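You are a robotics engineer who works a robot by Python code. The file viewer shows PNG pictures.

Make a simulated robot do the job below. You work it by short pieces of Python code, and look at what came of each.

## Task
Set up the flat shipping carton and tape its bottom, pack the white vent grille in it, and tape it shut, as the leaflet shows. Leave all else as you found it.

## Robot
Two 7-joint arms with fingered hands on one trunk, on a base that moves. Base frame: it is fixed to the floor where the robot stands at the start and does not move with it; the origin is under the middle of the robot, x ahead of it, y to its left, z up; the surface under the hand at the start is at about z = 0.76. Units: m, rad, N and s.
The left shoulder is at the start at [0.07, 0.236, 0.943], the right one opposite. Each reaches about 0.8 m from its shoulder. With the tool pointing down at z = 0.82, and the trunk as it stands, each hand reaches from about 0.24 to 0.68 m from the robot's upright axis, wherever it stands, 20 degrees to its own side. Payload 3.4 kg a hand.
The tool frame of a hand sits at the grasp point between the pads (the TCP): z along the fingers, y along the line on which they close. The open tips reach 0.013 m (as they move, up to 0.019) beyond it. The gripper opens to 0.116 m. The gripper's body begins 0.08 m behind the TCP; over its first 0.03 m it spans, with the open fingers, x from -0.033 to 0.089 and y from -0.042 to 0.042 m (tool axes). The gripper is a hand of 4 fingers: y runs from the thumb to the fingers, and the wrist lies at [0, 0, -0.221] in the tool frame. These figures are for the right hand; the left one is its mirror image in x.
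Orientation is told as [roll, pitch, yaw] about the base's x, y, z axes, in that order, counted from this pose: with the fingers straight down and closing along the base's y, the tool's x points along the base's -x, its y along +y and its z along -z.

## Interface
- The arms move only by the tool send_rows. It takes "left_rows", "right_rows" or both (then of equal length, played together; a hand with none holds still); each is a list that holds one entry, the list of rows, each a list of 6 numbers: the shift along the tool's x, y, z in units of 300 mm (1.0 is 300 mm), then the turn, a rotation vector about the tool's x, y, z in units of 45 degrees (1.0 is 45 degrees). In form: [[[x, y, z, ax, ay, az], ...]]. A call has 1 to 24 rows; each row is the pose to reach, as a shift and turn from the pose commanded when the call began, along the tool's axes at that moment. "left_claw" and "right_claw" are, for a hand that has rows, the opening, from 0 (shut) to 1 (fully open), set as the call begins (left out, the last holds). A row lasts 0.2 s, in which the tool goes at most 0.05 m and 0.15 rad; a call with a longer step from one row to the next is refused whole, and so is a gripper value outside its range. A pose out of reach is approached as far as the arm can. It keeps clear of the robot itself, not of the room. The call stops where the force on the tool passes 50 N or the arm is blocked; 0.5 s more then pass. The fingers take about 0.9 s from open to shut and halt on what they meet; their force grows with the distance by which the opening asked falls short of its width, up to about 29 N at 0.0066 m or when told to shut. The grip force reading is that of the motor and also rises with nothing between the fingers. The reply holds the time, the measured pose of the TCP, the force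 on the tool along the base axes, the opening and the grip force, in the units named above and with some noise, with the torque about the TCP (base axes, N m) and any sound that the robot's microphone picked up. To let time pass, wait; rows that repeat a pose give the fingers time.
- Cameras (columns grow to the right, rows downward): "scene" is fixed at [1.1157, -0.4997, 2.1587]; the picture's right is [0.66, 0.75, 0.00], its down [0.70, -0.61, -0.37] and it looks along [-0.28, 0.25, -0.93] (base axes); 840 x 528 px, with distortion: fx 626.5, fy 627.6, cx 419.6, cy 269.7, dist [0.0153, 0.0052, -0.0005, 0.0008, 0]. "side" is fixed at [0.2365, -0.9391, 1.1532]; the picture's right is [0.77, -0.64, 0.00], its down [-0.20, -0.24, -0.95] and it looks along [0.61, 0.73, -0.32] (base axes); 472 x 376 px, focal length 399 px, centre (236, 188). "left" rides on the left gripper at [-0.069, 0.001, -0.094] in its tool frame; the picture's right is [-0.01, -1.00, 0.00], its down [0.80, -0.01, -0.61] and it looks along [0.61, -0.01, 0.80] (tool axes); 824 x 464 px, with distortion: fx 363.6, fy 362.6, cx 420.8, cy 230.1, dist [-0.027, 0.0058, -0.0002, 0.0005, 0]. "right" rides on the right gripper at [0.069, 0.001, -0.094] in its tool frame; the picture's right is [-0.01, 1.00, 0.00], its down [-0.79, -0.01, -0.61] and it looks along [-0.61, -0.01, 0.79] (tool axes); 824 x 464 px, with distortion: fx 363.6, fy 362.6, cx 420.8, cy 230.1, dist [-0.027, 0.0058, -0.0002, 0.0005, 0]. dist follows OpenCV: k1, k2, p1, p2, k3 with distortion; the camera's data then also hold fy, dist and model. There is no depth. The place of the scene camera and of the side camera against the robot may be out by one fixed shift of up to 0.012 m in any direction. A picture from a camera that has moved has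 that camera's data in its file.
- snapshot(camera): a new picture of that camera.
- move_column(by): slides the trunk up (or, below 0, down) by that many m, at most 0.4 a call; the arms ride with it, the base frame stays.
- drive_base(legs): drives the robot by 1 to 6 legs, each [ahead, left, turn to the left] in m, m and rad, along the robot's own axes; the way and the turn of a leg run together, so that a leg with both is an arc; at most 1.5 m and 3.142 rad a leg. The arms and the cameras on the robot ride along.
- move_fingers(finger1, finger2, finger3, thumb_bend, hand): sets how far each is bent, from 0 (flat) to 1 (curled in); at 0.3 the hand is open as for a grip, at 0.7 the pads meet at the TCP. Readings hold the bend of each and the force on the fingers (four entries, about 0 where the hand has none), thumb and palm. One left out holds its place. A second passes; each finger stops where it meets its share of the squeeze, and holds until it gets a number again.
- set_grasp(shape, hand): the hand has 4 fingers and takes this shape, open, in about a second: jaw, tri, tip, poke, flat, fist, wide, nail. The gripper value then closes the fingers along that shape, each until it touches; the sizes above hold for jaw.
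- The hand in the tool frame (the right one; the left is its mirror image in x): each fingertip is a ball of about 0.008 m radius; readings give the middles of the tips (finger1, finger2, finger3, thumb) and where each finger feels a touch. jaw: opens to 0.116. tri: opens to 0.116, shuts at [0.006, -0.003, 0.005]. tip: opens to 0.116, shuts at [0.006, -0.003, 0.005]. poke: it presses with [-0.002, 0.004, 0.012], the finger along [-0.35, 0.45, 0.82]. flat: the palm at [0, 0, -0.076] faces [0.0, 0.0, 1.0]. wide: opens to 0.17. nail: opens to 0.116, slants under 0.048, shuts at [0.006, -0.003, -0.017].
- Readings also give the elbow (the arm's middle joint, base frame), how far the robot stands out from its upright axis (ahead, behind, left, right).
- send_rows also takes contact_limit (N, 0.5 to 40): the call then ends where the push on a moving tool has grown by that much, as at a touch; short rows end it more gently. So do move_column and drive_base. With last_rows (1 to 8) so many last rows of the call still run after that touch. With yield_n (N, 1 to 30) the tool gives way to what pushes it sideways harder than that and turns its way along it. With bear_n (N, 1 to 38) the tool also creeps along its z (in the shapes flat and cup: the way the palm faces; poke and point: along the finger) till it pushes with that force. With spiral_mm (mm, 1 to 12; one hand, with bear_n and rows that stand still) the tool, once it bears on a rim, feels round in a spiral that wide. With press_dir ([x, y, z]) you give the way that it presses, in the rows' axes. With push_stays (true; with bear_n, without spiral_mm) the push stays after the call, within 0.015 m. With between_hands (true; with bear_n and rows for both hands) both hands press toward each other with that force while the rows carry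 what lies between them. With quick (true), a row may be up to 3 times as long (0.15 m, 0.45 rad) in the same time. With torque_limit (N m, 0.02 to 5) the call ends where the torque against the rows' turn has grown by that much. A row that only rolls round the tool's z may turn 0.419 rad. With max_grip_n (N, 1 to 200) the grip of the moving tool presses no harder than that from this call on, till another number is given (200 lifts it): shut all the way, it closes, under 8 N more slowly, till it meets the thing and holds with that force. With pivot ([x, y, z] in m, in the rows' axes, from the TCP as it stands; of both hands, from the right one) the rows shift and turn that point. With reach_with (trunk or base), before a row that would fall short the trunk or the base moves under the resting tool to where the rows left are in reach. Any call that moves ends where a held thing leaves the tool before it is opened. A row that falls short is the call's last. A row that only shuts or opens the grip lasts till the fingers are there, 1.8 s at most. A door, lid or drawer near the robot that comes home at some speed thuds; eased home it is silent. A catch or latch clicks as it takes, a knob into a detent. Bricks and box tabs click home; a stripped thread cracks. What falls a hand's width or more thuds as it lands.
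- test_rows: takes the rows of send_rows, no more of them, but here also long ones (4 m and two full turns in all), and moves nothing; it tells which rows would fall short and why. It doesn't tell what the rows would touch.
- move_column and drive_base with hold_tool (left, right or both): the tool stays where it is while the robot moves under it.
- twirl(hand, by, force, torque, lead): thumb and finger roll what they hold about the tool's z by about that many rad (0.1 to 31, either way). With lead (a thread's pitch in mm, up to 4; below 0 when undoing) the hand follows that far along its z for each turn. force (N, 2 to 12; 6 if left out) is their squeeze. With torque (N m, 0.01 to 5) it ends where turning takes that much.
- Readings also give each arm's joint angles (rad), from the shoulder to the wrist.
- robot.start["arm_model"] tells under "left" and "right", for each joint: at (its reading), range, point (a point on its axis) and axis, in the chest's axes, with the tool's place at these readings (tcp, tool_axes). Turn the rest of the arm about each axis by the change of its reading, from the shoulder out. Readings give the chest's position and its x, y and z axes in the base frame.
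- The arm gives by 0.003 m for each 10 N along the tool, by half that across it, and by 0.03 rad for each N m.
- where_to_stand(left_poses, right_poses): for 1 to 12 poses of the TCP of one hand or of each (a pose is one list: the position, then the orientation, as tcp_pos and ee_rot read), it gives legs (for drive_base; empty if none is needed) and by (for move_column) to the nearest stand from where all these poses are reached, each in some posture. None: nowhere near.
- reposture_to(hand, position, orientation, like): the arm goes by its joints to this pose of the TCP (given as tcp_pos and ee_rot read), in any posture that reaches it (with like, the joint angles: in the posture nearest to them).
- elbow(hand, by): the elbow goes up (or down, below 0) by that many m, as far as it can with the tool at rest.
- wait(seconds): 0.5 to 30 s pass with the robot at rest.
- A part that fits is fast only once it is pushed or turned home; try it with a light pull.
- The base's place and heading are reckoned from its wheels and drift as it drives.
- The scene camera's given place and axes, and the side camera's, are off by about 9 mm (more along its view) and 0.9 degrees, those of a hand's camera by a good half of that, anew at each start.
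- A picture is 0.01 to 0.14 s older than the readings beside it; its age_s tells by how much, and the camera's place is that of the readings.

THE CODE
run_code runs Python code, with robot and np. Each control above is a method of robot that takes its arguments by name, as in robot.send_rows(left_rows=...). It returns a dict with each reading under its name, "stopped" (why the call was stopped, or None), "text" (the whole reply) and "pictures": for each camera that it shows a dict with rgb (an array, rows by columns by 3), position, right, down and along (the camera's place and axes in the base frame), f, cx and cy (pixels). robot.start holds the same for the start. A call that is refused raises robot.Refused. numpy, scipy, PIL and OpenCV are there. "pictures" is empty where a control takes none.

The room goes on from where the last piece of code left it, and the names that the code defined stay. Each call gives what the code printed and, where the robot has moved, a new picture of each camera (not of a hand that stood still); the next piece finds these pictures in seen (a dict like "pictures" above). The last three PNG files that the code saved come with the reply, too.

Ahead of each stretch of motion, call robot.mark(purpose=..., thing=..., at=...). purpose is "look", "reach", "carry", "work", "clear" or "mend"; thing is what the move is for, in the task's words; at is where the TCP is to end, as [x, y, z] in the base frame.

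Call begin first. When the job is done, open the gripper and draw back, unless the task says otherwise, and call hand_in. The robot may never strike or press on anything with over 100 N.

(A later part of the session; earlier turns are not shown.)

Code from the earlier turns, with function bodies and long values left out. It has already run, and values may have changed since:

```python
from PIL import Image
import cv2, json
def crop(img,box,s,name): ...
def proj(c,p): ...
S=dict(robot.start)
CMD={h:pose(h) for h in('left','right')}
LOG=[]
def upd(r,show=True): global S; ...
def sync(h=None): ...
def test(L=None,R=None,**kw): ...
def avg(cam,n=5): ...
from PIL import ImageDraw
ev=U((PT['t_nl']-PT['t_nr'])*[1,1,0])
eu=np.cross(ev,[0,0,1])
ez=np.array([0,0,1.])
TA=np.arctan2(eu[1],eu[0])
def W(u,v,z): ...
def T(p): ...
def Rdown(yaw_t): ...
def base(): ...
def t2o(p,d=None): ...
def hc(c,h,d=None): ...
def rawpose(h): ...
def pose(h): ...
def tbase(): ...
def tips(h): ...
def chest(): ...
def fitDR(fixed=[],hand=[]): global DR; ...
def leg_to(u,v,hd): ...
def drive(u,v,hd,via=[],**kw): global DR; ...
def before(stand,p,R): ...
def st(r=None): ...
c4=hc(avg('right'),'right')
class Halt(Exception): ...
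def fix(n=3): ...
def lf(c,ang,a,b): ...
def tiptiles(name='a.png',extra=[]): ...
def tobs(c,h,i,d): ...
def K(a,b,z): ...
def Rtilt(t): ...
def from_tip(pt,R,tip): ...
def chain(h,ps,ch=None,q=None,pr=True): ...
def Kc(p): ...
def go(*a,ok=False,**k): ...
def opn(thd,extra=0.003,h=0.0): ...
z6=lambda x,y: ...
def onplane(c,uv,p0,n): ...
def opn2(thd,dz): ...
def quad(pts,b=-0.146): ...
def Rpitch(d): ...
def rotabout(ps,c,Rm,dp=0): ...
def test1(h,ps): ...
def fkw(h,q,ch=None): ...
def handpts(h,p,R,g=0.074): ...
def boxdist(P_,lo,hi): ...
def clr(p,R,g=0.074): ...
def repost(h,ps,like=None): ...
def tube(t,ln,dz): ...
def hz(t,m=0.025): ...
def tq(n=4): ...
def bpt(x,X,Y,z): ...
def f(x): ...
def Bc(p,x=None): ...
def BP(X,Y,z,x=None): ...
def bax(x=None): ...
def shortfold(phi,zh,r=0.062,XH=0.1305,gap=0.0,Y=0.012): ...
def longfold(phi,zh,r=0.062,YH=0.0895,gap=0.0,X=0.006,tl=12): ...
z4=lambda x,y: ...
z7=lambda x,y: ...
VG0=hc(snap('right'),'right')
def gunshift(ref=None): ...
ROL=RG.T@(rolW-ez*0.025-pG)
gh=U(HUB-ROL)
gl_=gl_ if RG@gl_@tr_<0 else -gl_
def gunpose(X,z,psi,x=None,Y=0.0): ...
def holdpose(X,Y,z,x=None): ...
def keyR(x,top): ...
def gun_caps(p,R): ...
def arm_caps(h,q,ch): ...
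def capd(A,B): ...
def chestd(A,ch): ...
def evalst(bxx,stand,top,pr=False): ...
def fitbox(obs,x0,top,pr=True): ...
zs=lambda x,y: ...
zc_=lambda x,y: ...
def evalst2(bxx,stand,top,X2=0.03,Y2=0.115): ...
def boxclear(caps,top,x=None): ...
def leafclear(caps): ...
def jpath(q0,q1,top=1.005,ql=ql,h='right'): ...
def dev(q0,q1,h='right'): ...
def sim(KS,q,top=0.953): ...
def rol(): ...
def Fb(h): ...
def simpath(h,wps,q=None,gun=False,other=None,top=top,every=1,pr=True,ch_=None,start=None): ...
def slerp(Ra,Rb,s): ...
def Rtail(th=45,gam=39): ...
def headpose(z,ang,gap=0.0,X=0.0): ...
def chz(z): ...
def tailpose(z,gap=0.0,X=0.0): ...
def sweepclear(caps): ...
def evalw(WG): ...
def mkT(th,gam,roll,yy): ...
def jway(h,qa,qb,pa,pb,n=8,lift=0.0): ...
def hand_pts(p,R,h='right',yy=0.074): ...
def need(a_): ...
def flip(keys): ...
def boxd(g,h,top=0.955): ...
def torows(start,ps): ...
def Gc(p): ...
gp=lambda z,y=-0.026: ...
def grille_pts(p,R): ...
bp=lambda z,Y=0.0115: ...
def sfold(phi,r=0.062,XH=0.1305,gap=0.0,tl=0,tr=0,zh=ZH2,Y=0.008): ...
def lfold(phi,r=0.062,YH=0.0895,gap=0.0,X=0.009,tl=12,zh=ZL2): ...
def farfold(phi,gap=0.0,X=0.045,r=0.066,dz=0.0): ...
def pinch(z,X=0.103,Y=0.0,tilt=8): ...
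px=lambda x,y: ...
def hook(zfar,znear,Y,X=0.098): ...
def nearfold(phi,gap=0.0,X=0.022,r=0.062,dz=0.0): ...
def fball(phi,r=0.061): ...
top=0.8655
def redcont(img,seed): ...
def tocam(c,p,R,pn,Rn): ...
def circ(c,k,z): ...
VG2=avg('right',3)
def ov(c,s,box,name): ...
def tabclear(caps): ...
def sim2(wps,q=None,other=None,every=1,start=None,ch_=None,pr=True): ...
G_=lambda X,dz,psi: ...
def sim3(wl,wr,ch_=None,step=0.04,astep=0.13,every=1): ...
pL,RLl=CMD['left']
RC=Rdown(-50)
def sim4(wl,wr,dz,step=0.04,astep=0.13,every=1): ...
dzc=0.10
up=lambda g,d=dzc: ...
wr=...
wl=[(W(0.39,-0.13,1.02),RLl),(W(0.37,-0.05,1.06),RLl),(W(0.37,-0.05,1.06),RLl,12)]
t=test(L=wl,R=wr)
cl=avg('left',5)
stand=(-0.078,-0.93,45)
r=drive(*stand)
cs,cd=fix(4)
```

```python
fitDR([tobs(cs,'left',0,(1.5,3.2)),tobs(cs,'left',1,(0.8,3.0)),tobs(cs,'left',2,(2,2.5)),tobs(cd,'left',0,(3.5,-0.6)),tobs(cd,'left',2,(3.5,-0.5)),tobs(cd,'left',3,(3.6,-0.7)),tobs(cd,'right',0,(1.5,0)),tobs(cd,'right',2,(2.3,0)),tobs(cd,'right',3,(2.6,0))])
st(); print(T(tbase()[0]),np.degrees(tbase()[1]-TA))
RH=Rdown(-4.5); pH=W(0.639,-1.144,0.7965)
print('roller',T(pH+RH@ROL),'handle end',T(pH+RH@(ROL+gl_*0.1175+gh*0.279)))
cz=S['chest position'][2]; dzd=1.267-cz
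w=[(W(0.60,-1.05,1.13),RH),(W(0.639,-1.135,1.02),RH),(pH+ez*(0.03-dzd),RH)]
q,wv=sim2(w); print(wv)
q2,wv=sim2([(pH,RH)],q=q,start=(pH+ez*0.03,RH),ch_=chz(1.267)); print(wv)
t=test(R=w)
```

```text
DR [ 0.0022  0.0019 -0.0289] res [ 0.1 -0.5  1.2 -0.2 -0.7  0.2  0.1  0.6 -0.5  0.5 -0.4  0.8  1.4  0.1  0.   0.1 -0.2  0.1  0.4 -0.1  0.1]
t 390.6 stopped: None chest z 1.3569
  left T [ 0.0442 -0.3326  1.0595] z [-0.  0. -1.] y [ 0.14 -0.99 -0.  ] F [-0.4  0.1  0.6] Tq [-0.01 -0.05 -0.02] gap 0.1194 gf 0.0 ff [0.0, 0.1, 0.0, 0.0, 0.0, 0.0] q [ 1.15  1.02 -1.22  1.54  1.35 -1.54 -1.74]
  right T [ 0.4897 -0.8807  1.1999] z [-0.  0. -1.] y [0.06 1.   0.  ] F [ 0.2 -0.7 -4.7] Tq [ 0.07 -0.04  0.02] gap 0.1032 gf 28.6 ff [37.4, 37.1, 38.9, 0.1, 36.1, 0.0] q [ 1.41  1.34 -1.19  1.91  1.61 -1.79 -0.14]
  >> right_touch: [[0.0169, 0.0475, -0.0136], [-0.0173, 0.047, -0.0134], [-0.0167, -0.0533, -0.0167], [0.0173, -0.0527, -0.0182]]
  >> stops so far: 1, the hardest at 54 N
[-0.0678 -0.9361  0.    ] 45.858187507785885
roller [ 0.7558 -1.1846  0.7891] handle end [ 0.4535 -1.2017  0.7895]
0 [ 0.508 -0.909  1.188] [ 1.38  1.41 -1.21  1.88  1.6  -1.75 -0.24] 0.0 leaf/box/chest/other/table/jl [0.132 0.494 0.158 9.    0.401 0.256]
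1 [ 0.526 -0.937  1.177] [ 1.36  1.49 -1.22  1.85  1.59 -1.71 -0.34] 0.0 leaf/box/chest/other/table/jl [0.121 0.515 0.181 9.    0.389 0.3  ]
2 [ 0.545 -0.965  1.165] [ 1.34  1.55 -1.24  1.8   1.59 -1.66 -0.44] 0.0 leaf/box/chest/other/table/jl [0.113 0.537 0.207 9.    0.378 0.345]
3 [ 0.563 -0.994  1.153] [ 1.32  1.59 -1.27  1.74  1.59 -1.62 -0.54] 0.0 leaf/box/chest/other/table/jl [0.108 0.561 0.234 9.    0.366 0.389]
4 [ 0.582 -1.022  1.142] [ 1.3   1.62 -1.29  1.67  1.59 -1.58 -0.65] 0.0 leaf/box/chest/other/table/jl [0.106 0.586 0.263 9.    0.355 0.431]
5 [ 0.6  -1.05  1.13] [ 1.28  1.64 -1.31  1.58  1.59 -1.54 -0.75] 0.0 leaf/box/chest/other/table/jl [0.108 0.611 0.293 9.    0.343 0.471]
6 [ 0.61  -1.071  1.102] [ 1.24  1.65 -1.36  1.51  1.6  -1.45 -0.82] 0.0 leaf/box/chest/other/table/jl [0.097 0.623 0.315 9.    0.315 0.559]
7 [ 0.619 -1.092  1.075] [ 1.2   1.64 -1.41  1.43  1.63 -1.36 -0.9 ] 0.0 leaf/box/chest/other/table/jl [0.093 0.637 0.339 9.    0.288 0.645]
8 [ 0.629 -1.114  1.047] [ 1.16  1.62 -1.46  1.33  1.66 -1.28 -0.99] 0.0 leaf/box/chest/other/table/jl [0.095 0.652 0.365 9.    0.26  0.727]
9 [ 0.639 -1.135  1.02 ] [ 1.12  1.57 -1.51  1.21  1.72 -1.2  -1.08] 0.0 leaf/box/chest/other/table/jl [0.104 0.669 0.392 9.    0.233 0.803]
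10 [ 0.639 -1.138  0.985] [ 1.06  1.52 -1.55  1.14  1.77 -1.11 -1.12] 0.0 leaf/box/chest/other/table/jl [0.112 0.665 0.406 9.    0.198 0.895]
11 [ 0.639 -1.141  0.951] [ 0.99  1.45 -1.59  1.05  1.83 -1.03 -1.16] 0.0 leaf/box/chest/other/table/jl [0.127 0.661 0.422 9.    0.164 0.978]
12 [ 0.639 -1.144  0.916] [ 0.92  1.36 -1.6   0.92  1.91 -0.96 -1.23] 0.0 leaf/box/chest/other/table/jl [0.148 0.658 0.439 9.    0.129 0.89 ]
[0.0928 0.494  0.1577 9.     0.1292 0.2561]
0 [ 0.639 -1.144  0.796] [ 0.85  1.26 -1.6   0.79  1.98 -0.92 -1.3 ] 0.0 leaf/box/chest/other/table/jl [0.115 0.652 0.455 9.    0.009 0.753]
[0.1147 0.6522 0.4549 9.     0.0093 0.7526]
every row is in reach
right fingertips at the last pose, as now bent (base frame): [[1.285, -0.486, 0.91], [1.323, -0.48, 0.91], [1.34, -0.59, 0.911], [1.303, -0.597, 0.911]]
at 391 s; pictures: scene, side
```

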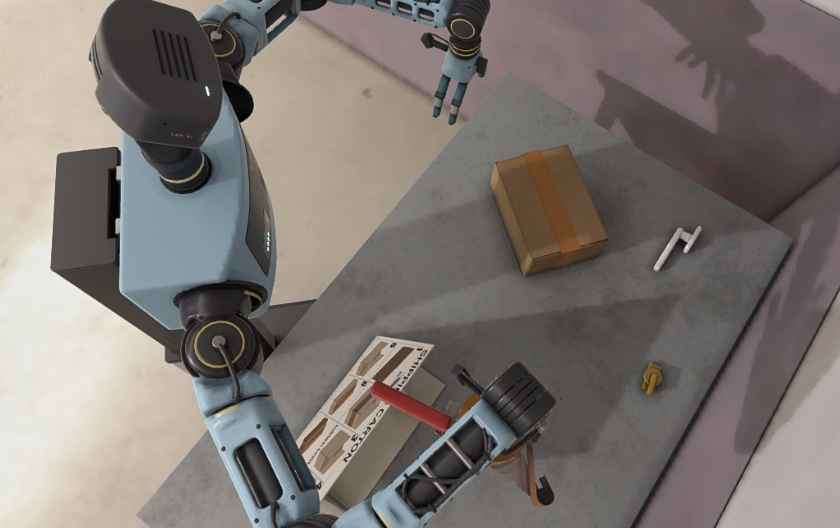

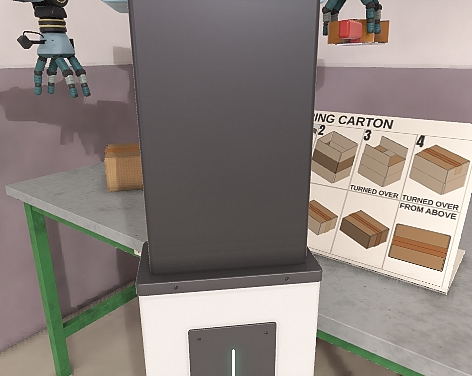

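```python
if 'every row' in t['text']:
    r=go(R=w)
    A=arm_caps('right',np.array(S['right_joint angles']),chz(1.267)); print('leaf clear after lowering',leafclear(A))
    assert leafclear(A)>0.06
    r=upd(robot.move_column(by=float(1.267-S['chest position'][2]))); sync()
    if r['stopped']: raise Halt(r['stopped'])
    gunshift(VG2)
```

```text
t 393.8 stopped: None chest z 1.3573
  left T [ 0.044  -0.3351  1.0616] z [-0.  0. -1.] y [ 0.14 -0.99 -0.  ] F [ 0.3 -0.1  0.1] Tq [0.   0.05 0.03] gap 0.1194 gf 0.0 ff [0.0, 0.1, 0.0, 0.0, 0.0, 0.0] q [ 1.14  1.02 -1.22  1.54  1.35 -1.54 -1.74]
  right T [ 0.6374 -1.1469  0.916 ] z [-0. -0. -1.] y [ 0.08  1.   -0.  ] F [ 0.4 -0.4 -3.6] Tq [ 0.04 -0.04  0.02] gap 0.1032 gf 28.9 ff [37.3, 36.9, 38.8, 0.1, 35.7, 0.0] q [ 0.91  1.37 -1.61  0.94  1.91 -0.95 -1.23]
  >> right_touch: [[0.017, 0.047, -0.0132], [-0.018, 0.0472, -0.015], [-0.0169, -0.0517, -0.017], [0.0173, -0.0533, -0.0182]]
  >> right joints allow a turn about the tool's z of: [4.189, -1.745]
  >> stops so far: 1, the hardest at 54 N
leaf clear after lowering 0.13372221010374236
t 395.4 stopped: None chest z 1.2638
  left T [ 0.0447 -0.334   0.9719] z [-0.  0. -1.] y [ 0.14 -0.99 -0.  ] F [-0.4 -0.2 -0.1] Tq [ 0.02  0.03 -0.02] gap 0.1194 gf 0.2 ff [0.0, 0.0, 0.1, 0.0, 0.0, 0.1] q [ 1.16  1.02 -1.23  1.54  1.36 -1.54 -1.74]
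  right T [ 0.6381 -1.1477  0.8266] z [-0. -0. -1.] y [ 0.08  1.   -0.  ] F [ 0.1 -0.1 -3.6] Tq [ 0.07 -0.07  0.01] gap 0.1031 gf 28.6 ff [37.1, 37.0, 38.7, 0.1, 34.5, 0.1] q [ 0.96  1.38 -1.66  0.96  1.91 -0.95 -1.22]
  >> right_touch: [[0.0167, 0.0474, -0.0141], [-0.0176, 0.0471, -0.0144], [-0.017, -0.0518, -0.0168], [0.0176, -0.0533, -0.0174]]
  >> stops so far: 1, the hardest at 54 N
gun shift px [(-7, -7, 0.56), (-5, 4, 0.71)]
at 395 s; pictures: scene, right, left, side
```

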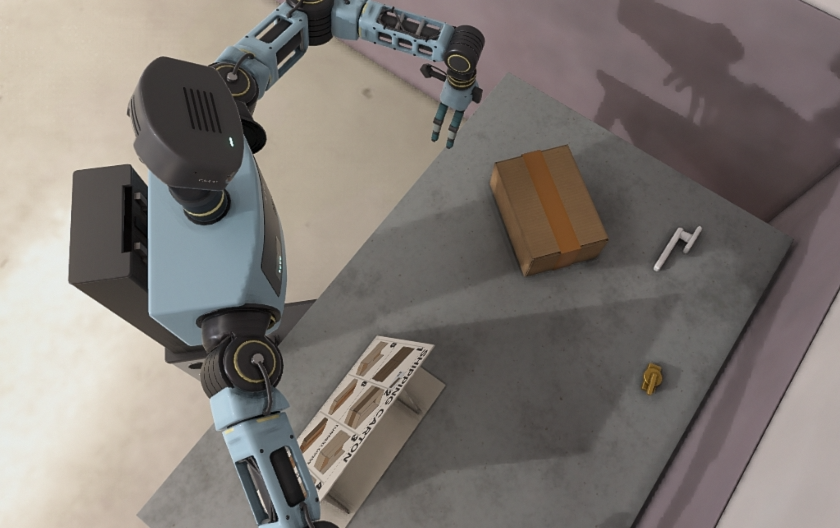

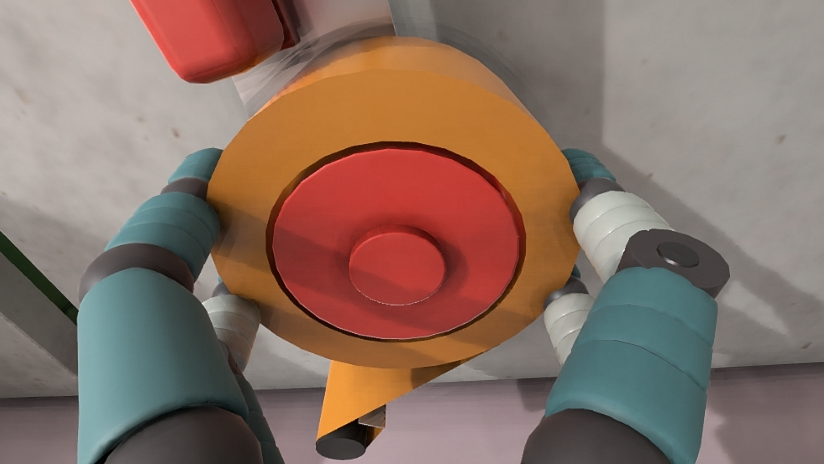

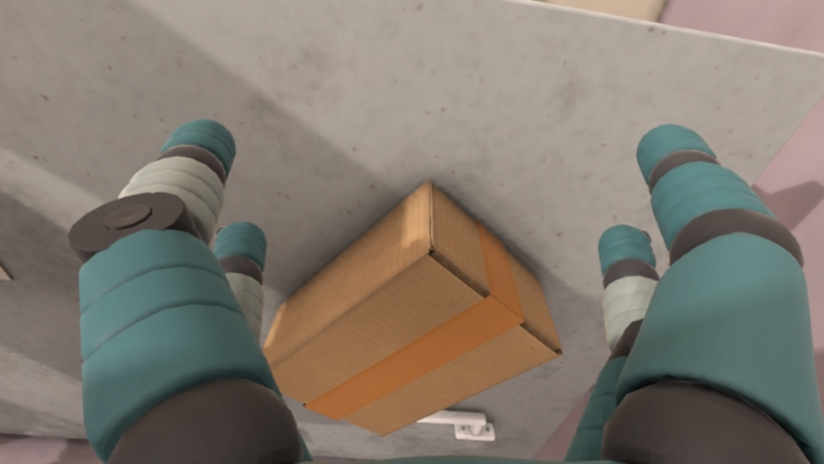

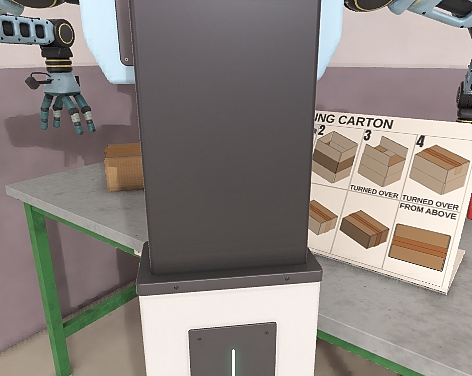

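```python
r=go(R=[(pH+ez*0.010,RH,1)],show=False)
r=go(R=[(pH-ez*0.006,RH,4)],contact_limit=4,ok=True)
print(Fb('right'))
cs,cd=fix(4)
c00=robot.start['pictures']
a=np.hstack([c00['side']['rgb'][150:300,400:472],cd['rgb'][150:300,400:472]]); Image.fromarray(a).resize((144*6,150*6),Image.LANCZOS).save('a.png')
Image.fromarray(np.vstack([VG0['rgb'],avg('right',3)['rgb']])).save('b.png')
```

```text
t 398.5 stopped: stopped in row 4 (right hand): the force on the tool changed by as much as was asked; the commanded pose now lies on the row's line, as far along as the tool got chest z 1.2638
  left T [ 0.0457 -0.3366  0.9713] z [-0.  0. -1.] y [ 0.14 -0.99 -0.  ] F [-0.1 -0.7 -0.2] Tq [-0.03 -0.03 -0.03] gap 0.1194 gf 0.1 ff [0.1, 0.0, 0.1, 0.0, 0.0, 0.1] q [ 1.16  1.02 -1.23  1.54  1.36 -1.54 -1.74]
  right T [ 0.6388 -1.1405  0.7982] z [-0.01 -0.   -1.  ] y [ 0.08  1.   -0.  ] F [-0.9  0.4 -3.6] Tq [ 0.04  0.07 -0.03] gap 0.1032 gf 29.6 ff [36.6, 36.1, 38.7, 0.0, 34.3, 0.1] q [ 0.89  1.28 -1.64  0.82  1.97 -0.92 -1.28]
  >> right_touch: [[0.0175, 0.0484, -0.0138], [-0.018, 0.0467, -0.0137], [-0.017, -0.0524, -0.0171], [0.0184, -0.053, -0.0179]]
  >> right joints allow a turn about the tool's z of: [4.363, -1.745]
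  >> stops so far: 1, the hardest at 54 N
  >> stopped in row 4 (right hand): the force on the tool changed by as much as was asked; the commanded pose now lies on the row's line, as far along as the tool got
[ 1.  -0.2 -3.6]
at 398 s; pictures: scene, right, side, a.png, b.png
```

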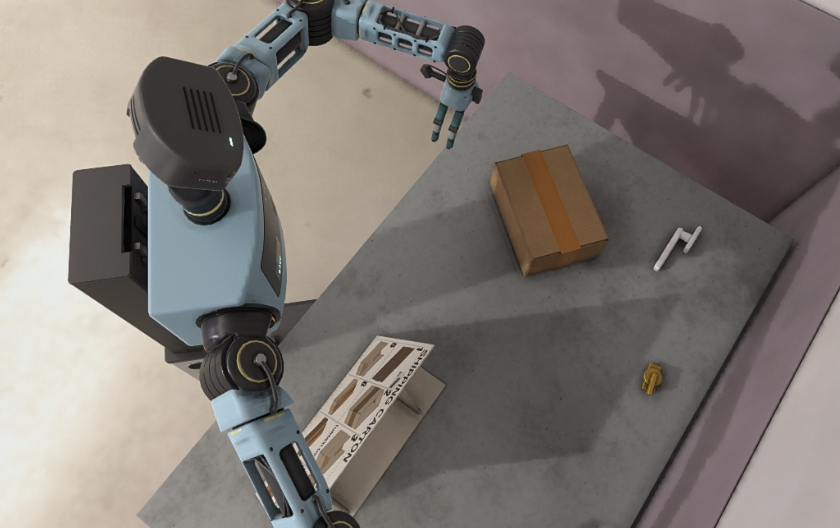

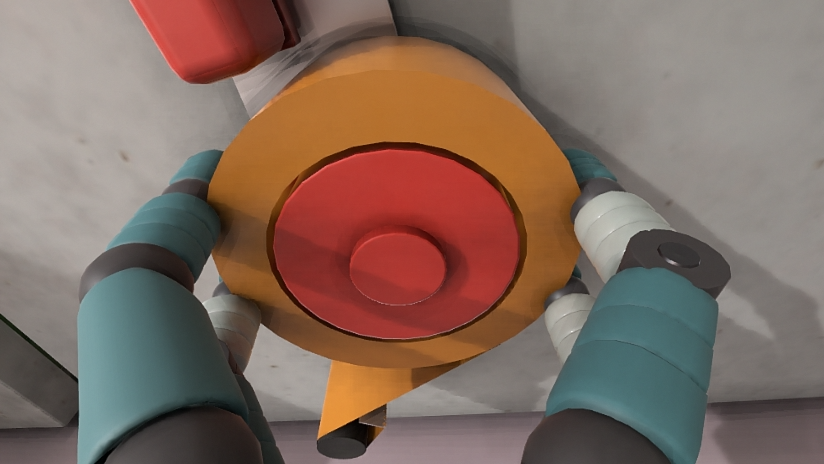

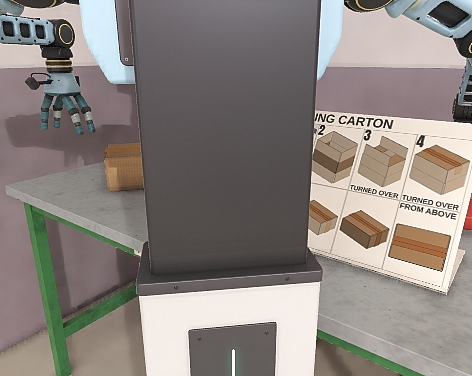

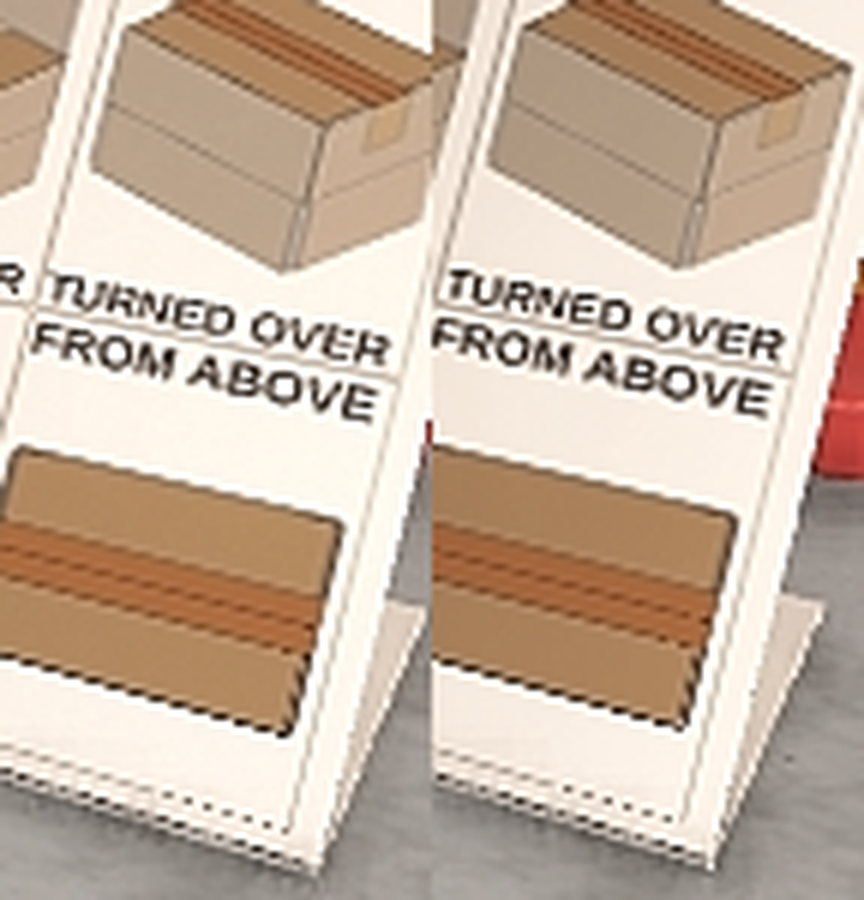

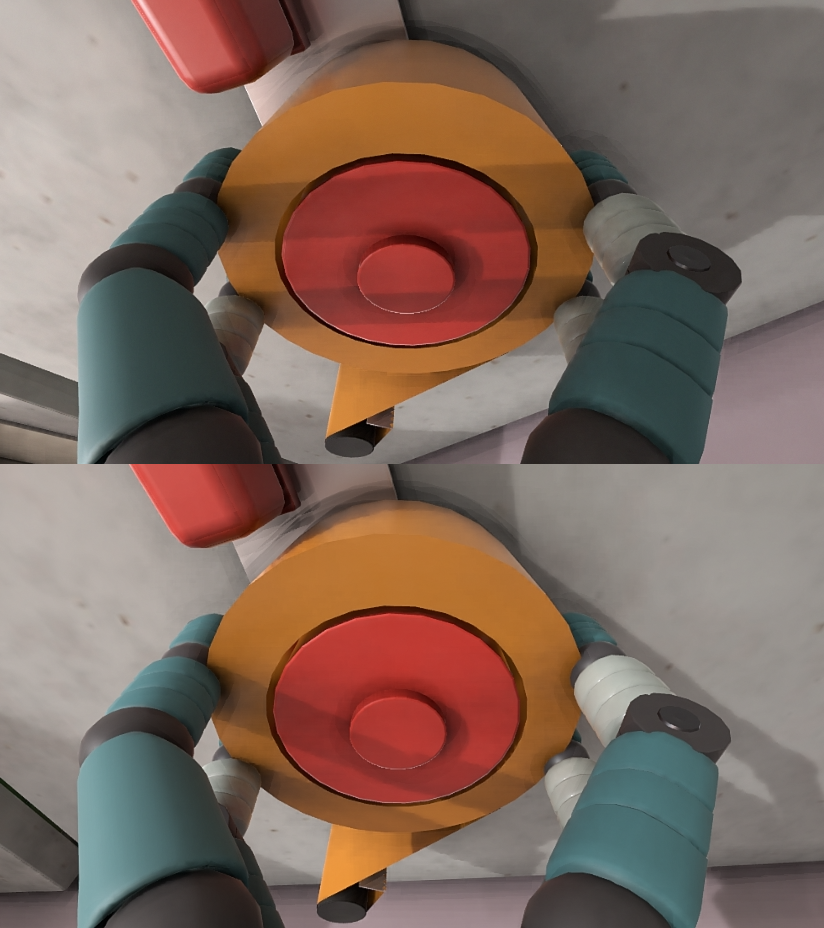

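```python
print(len(LOG))
ims=[]
for k in('scene','side','left','right'): ims.append(Image.fromarray(c00[k]['rgb']).resize((620,380)))
sheet=Image.new('RGB',(1240,760))
for i,im in enumerate(ims): sheet.paste(im,((i%2)*620,(i//2)*380))
sheet.save('a.png')
lst=[(i,r.get('clock'),T(np.array(r['right_tcp_pos'])).round(2)) for i,r in enumerate(LOG) if 'right' in r['pictures'] and T(np.array(r['right_tcp_pos']))[1]<-0.8]
for x in lst: print(x)
```

```text
0
at 398 s; pictures: a.png
```

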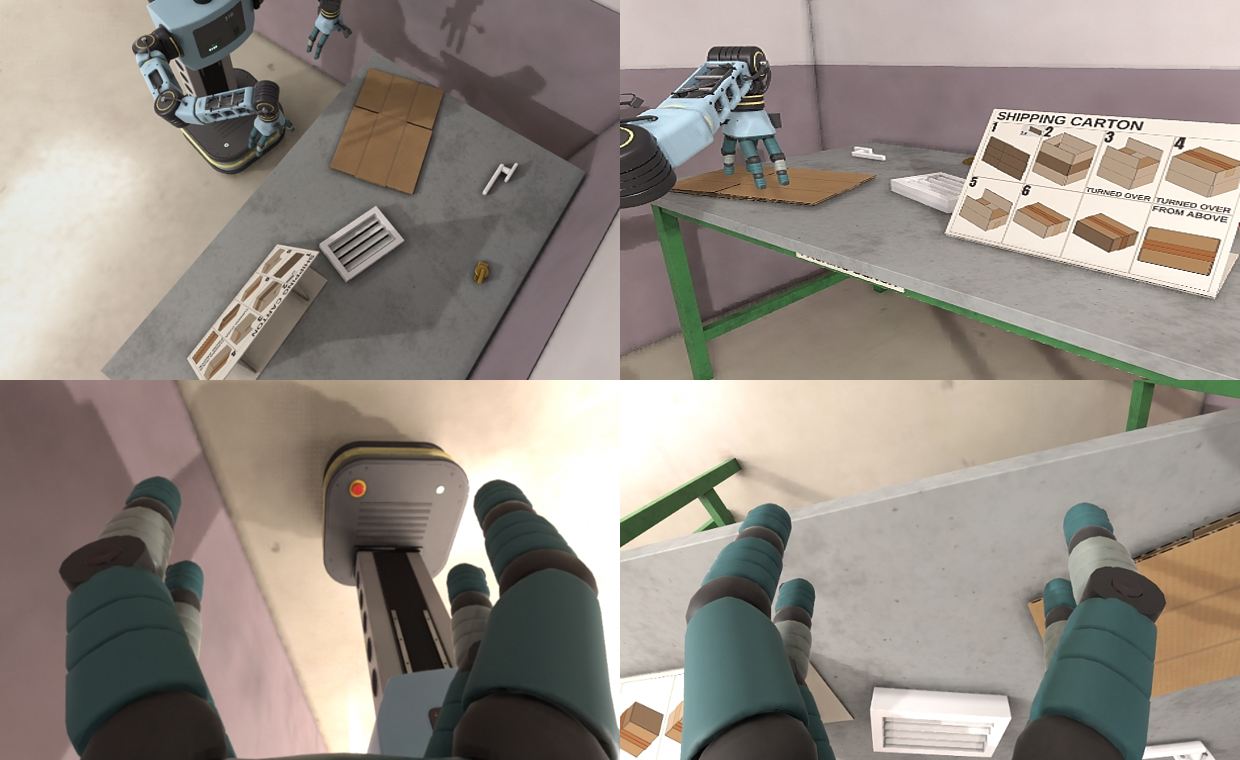

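```python
found=[]
def scan(name,v,depth=0):
    if isinstance(v,dict):
        if 'rgb' in v and 'position' in v:
            if v['rgb'].shape[1]==824 and T(np.array(v['position']))[1]<-0.7: found.append((name,v))
        elif depth<3:
            for k,x in list(v.items()): scan(f'{name}[{k}]',x,depth+1)
    elif isinstance(v,(list,tuple)) and depth<2 and len(v)<50:
        for k,x in enumerate(v): scan(f'{name}[{k}]',x,depth+1)
for k,v in list(globals().items()):
    if not k.startswith('__') and k not in('found',): scan(k,v)
seenid=set(); fl=[]
for n_,v in found:
    if id(v['rgb']) in seenid: continue
    seenid.add(id(v['rgb'])); fl.append((n_,v)); print(n_,T(np.array(v['position'])))
sheet=Image.new('RGB',(412*3,232*int(np.ceil(len(fl)/3))))
for i,(n_,v) in enumerate(fl):
    im=Image.fromarray(v['rgb']).resize((412,232)); ImageDraw.Draw(im).text((3,3),n_,fill=(255,255,0)); sheet.paste(im,((i%3)*412,(i//3)*232))
sheet.save('a.png')
```

```text
seen[right] [ 0.5739 -1.1178  0.8929]
V2[right] [ 0.0845 -0.7368  1.5443]
c2 [ 0.0845 -0.7368  1.5443]
V3[right] [ 0.1881 -1.1926  1.2236]
V4[right] [ 0.4376 -1.2049  1.2221]
c4 [ 0.424  -1.2114  1.2244]
V5[right] [ 0.4835 -1.1882  0.8829]
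V6 [ 0.4837 -1.1877  0.8826]
c7 [ 0.3721 -0.9504  1.2473]
c8 [ 0.4931 -0.9835  1.2464]
c9 [ 0.5811 -1.0587  0.9502]
VG0 [ 0.5825 -1.0596  0.8922]
VG1 [ 0.0902 -0.8002  0.8914]
b0 [ 0.3336 -0.7075  0.8853]
VGR [ 0.3334 -0.7069  0.9069]
c1 [ 0.093  -0.7981  0.963 ]
VG2 [ 0.0896 -0.8026  0.8901]
at 398 s; pictures: a.png
```

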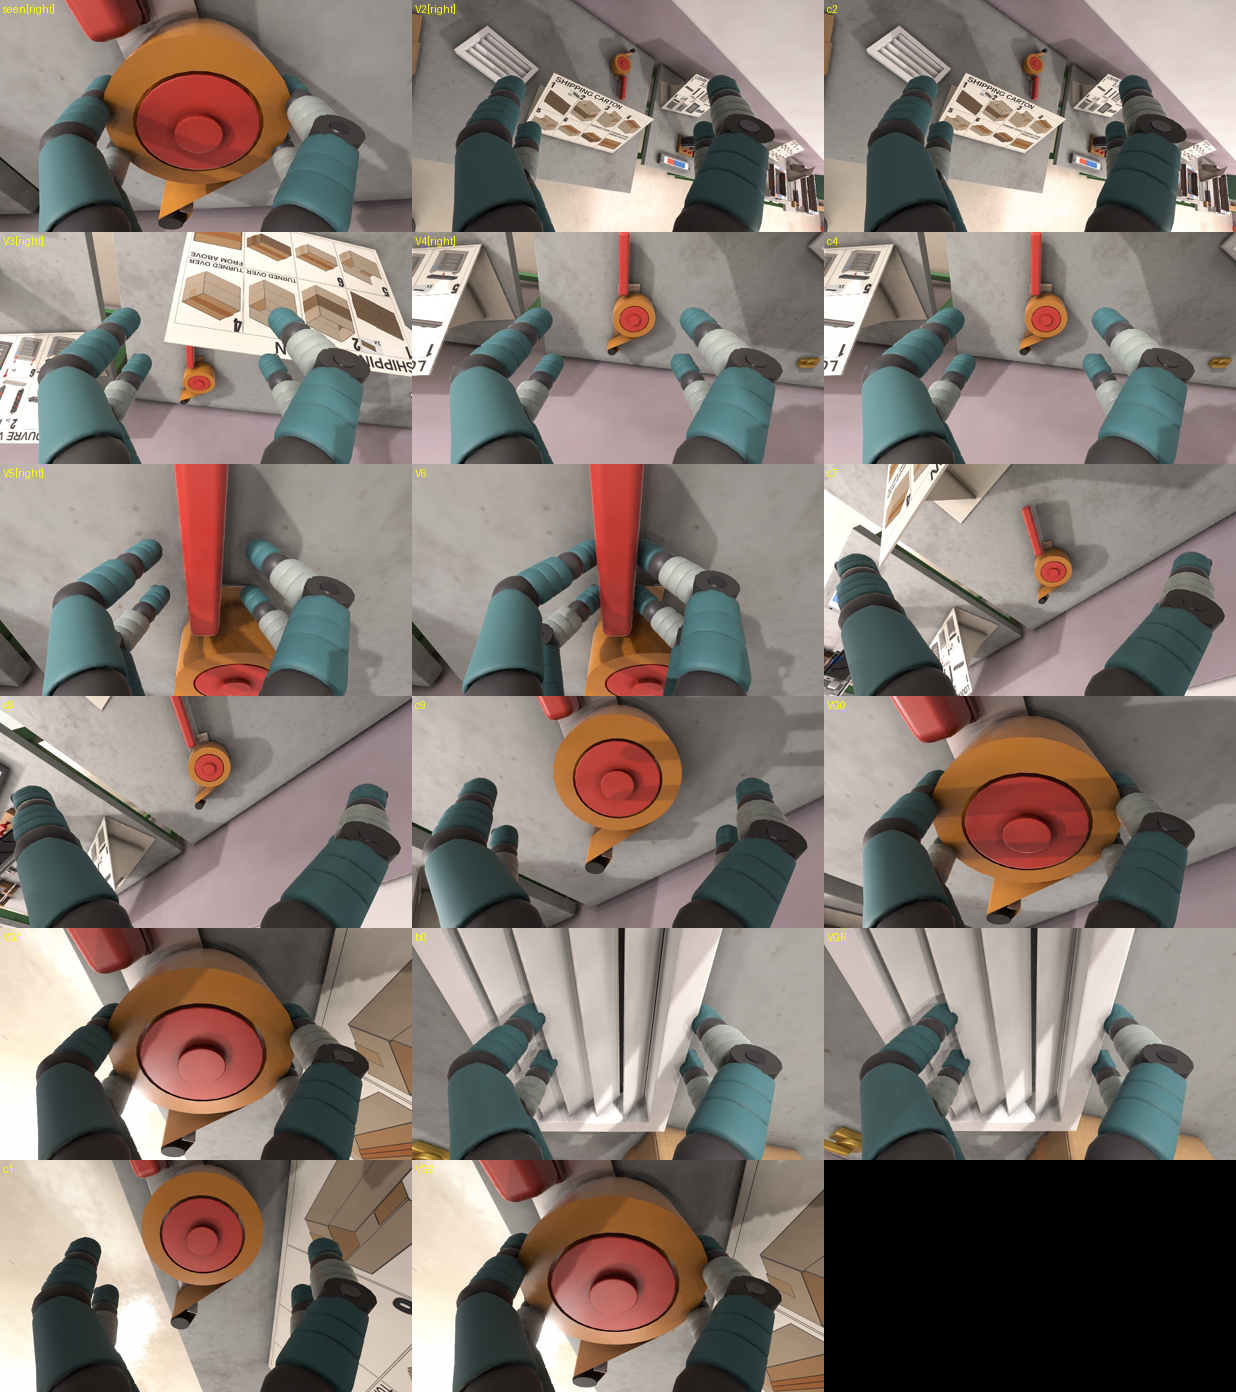

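```python
def topdown(c,z,u0=0.40,u1=0.90,v0=-1.45,v1=-0.95,n=650):
    uu,vv=np.meshgrid(np.linspace(u1,u0,n),np.linspace(v1,v0,n),indexing='ij')
    Pw=W(0,0,z)+uu.reshape(-1,1)*eu+vv.reshape(-1,1)*ev
    uv=proj(c,Pw).reshape(n,n,2).astype(np.float32); ok=((Pw-c['position'])@c['along']).reshape(n,n)>0.02
    im=cv2.remap(c['rgb'],uv[...,0],uv[...,1],cv2.INTER_LINEAR); im[~ok]=0
    im=Image.fromarray(im); d=ImageDraw.Draw(im); px=lambda u,v:((v1-v)/(v1-v0)*(n-1),(u1-u)/(u1-u0)*(n-1))
    d.line([px(0.84,v1),px(0.84,-1.40),px(u0,-1.40)],fill=(0,255,0))
    return im,d,px
cA=c4 if 'position' in c4 else None
cB=hc(avg('right',4),'right')
ia,da,px=topdown(cA,0.76); ib,db,px=topdown(cB,0.76)
sheet=Image.new('RGB',(1300,650)); sheet.paste(ia,(0,0)); sheet.paste(ib,(650,0)); sheet.save('a.png')
kA=redcont(cA['rgb'],(444,165)); kB=redcont(cB['rgb'],(397,190))
print('then',circ(cA,kA,0.815),'now',circ(cB,kB,0.817))
crop(cA['rgb'],(330,0,560,280),3.5,'b.png')
```

```text
then (array([ 0.6387, -1.1447,  0.035 ]), np.float64(0.00037)) now (array([ 0.6361, -1.1444,  0.0349]), np.float64(0.00037))
at 398 s; pictures: a.png, b.png
```

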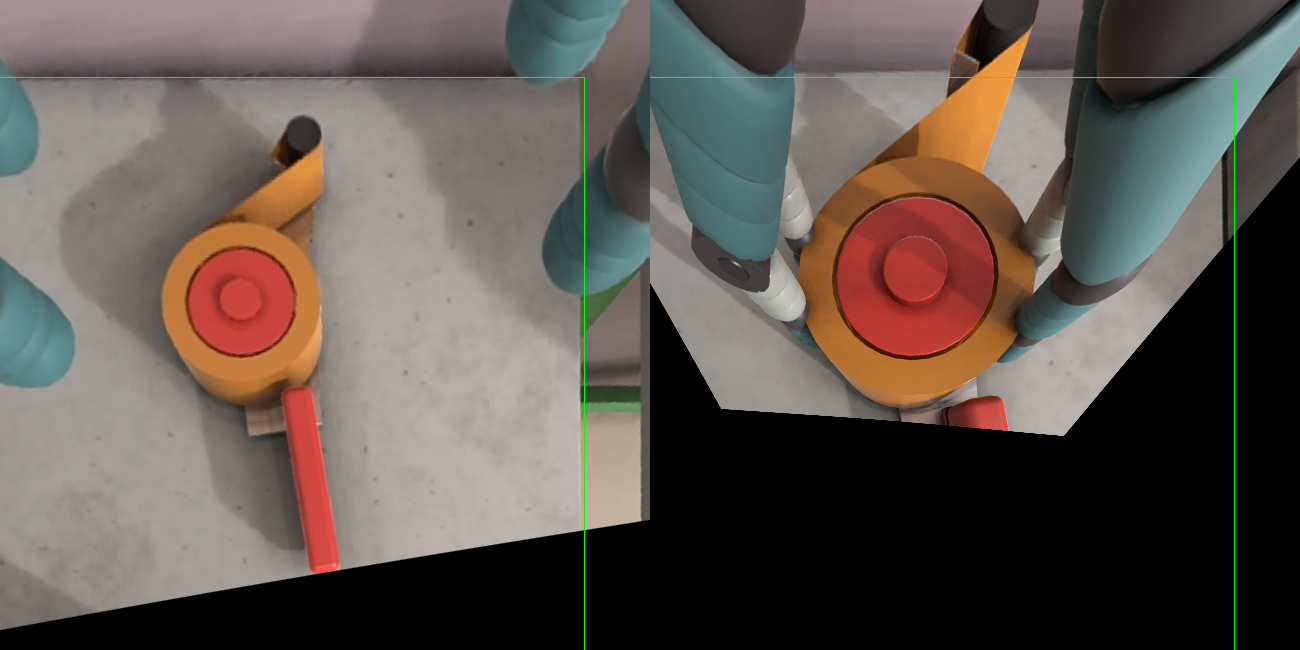

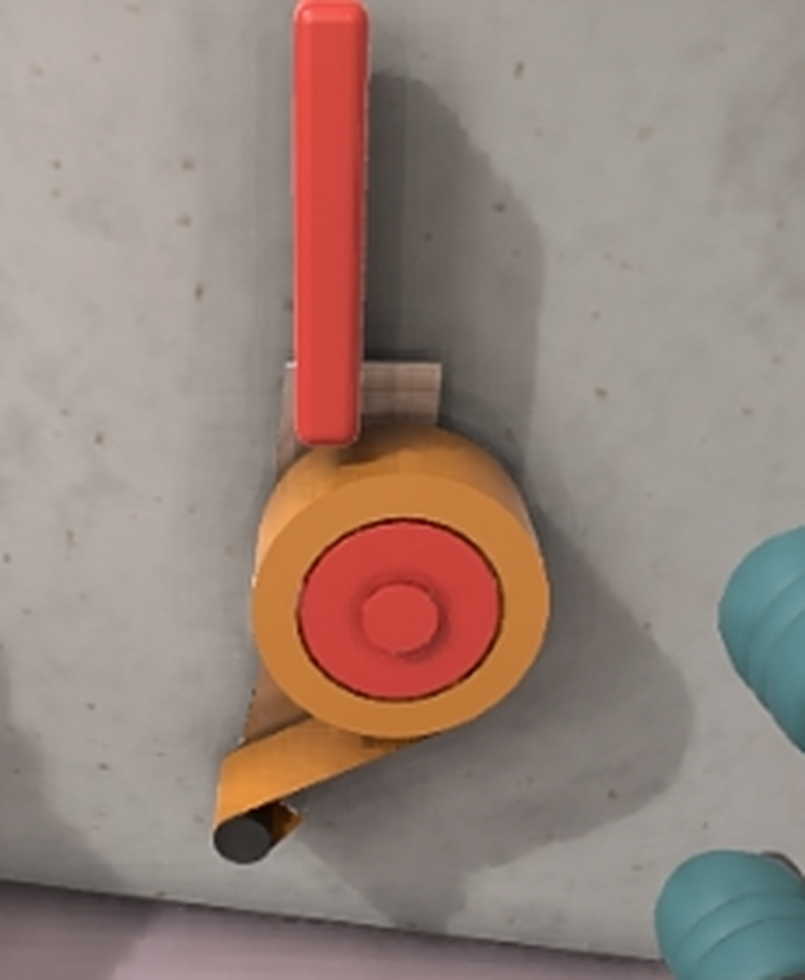

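```python
p_,R_=pose('right'); pS=np.r_[p_[:2],0.7953]
r=go(R=[(pS,RH,2)],show=False); print(Fb('right'),T(pose('right')[0]))
robot.mark(purpose="clear",thing="tape gun",at=[float(x) for x in t2o(W(0.56,-1.04,1.10))])
r=go(R=[(pS,RH,3)],rc=0.8,ok=True)
```

```text
[-1.8 -0.4  2.7] [ 0.6388 -1.1401  0.7979]
t 403.0 stopped: None chest z 1.2637
  left T [ 0.0433 -0.335   0.9714] z [-0.  0. -1.] y [ 0.14 -0.99 -0.  ] F [-0.2  0.6 -0.5] Tq [ 0.02 -0.    0.02] gap 0.1194 gf 0.0 ff [0.0, 0.0, 0.1, 0.0, 0.1, 0.0] q [ 1.16  1.02 -1.23  1.54  1.36 -1.54 -1.74]
  right T [ 0.6391 -1.1416  0.7977] z [ 0. -0. -1.] y [ 0.08  1.   -0.  ] F [-0.7  0.1  0.5] Tq [-0.01  0.02 -0.02] gap 0.135 gf 0.0 ff [0.0, 0.0, 0.0, 0.0, 0.0, 0.1] q [ 0.88  1.28 -1.64  0.83  1.98 -0.91 -1.28]
  >> left_mean force: [-0.11, -0.07, 0.0]
  >> right_mean force: [0.06, -0.01, -0.79]
  >> right joints allow a turn about the tool's z of: [4.363, -1.745]
  >> stops so far: 1, the hardest at 54 N
at 403 s; pictures: scene, right, side
```

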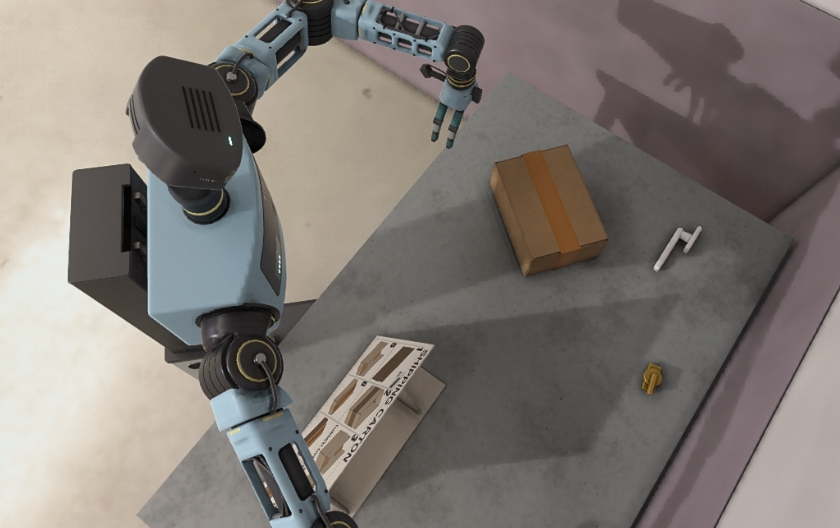

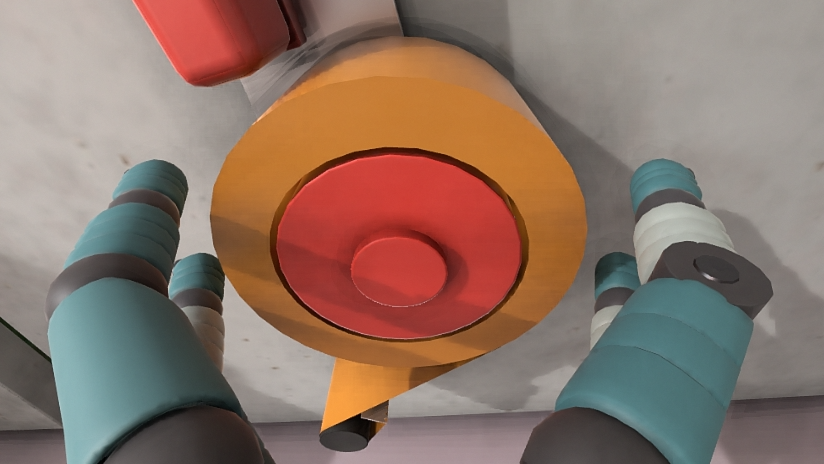

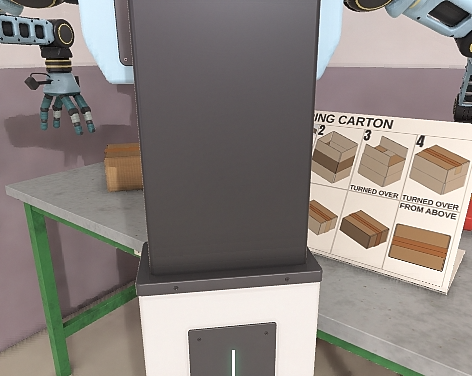

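```python
w=[(pS+ez*0.07,RH),(W(0.61,-1.11,0.96),RH),(W(0.57,-1.06,1.05),RH)]
o=simpath('right',w,top=top,every=2)
t=test(R=w)
if 'every row' in t['text'] and min(k[2][0] for k in o)>0.05:
    r=go(R=w)
    cs,cd=fix(4)
    a=c00['scene']['rgb'].astype(float); b=cs['rgb'].astype(float)
    Image.fromarray(((a+b)/2).astype(np.uint8)).crop((230,60,820,528)).resize((1180,936),Image.LANCZOS).save('a.png')
```

```text
0 [ 0.639 -1.14   0.83 ] [ 0.95  1.37 -1.62  0.95  1.89 -0.98 -1.2 ] 0.0 leaf/box/chest/other [0.133 0.649 0.456 9.   ]
2 [ 0.629 -1.13   0.897] [ 1.06  1.55 -1.54  1.22  1.74 -1.12 -1.06] 0.0 leaf/box/chest/other [0.16  0.64  0.431 9.   ]
4 [ 0.61 -1.11  0.96] [ 1.14  1.68 -1.44  1.45  1.65 -1.28 -0.92] 0.0 leaf/box/chest/other [0.176 0.623 0.403 9.   ]
6 [ 0.583 -1.077  1.02 ] [ 1.21  1.74 -1.33  1.65  1.62 -1.45 -0.77] 0.0 leaf/box/chest/other [0.183 0.599 0.366 9.   ]
every row is in reach
right fingertips at the last pose, as now bent (base frame): [[1.192, -0.398, 1.05], [1.23, -0.392, 1.051], [1.254, -0.543, 1.05], [1.218, -0.548, 1.05]]
t 405.2 stopped: None chest z 1.2637
  left T [ 0.0433 -0.3348  0.9712] z [-0.  0. -1.] y [ 0.14 -0.99 -0.  ] F [ 0.  -0.4 -1. ] Tq [-0.03  0.02  0.03] gap 0.1194 gf 0.1 ff [0.0, 0.1, 0.0, 0.0, 0.0, 0.0] q [ 1.16  1.02 -1.23  1.54  1.36 -1.54 -1.74]
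  right T [ 0.5682 -1.0625  1.0504] z [ 0. -0. -1.] y [ 0.08  1.   -0.  ] F [ 0.2  0.6 -0.5] Tq [-0.02  0.01  0.03] gap 0.1349 gf 0.1 ff [0.0, 0.1, 0.1, 0.1, 0.0, 0.0] q [ 1.19  1.78 -1.23  1.75  1.64 -1.52 -0.71]
  >> right joints allow a turn about the tool's z of: [3.665, -2.269]
  >> stops so far: 1, the hardest at 54 N
at 405 s; pictures: scene, right, side, a.png
```

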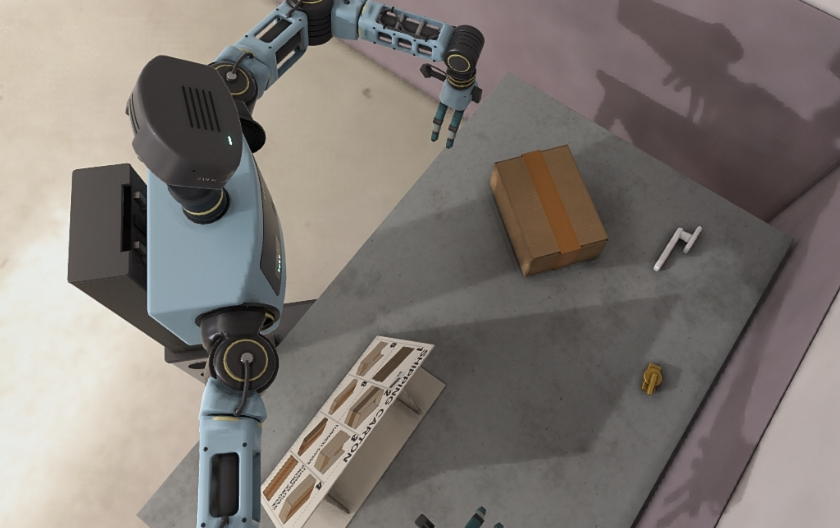

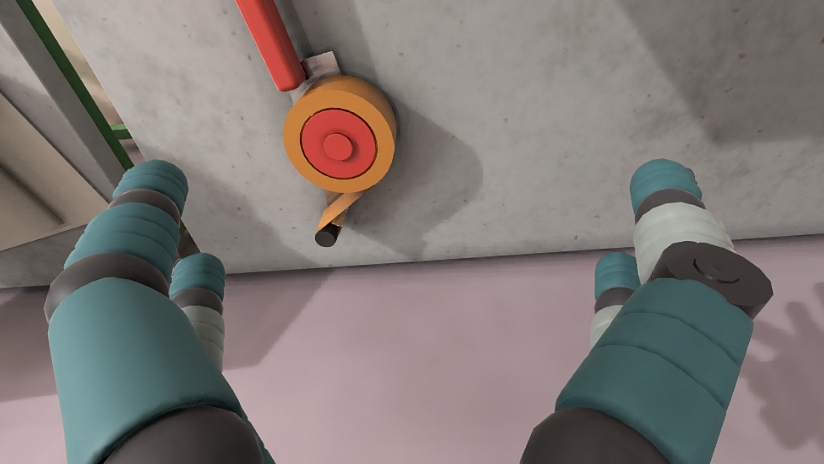

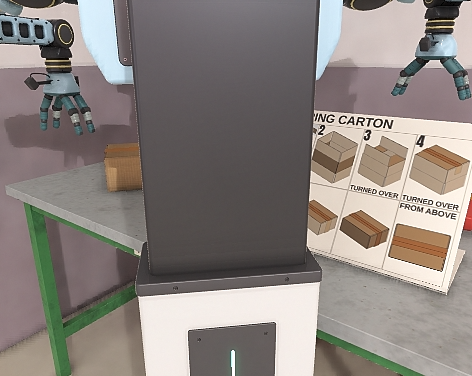

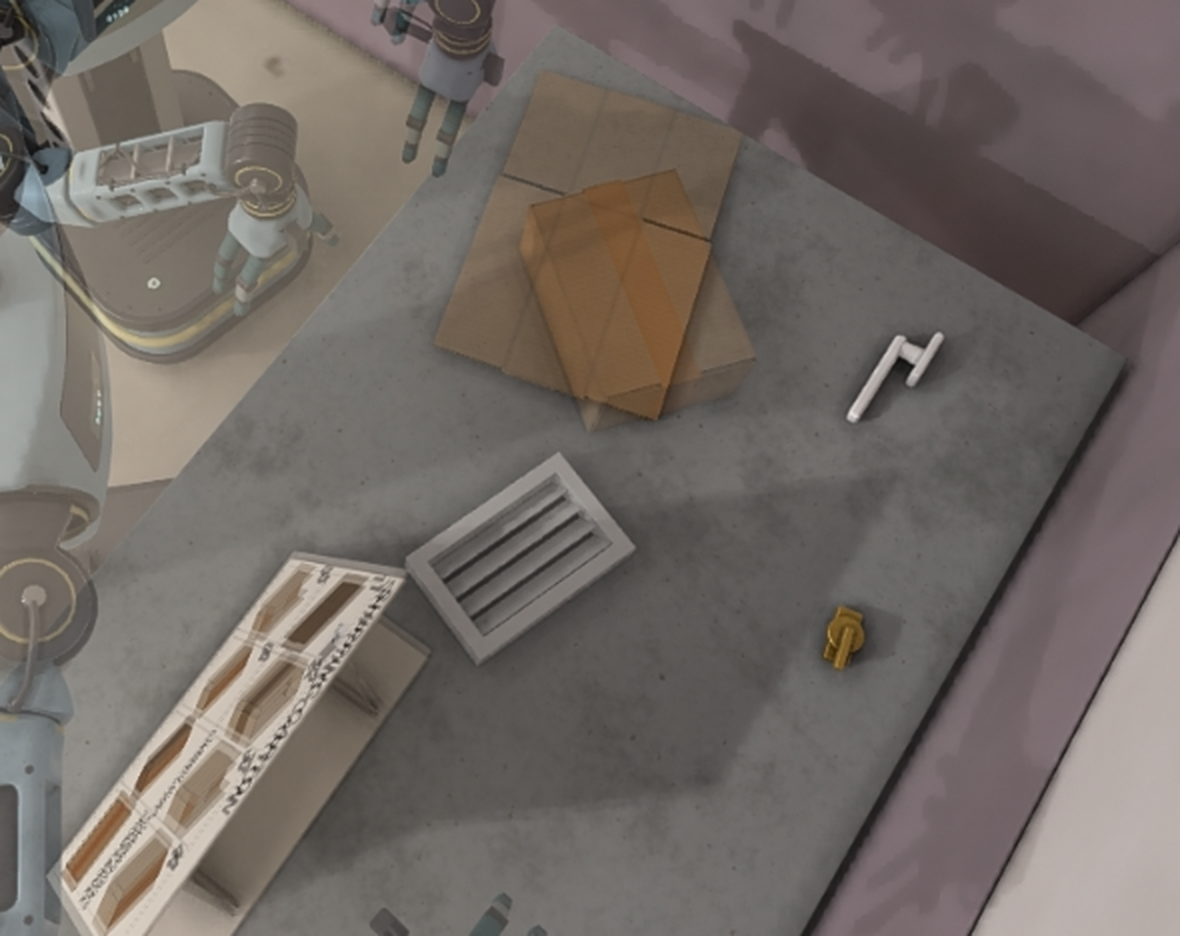

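Request:
hand_in()

```text
Handed in.
```

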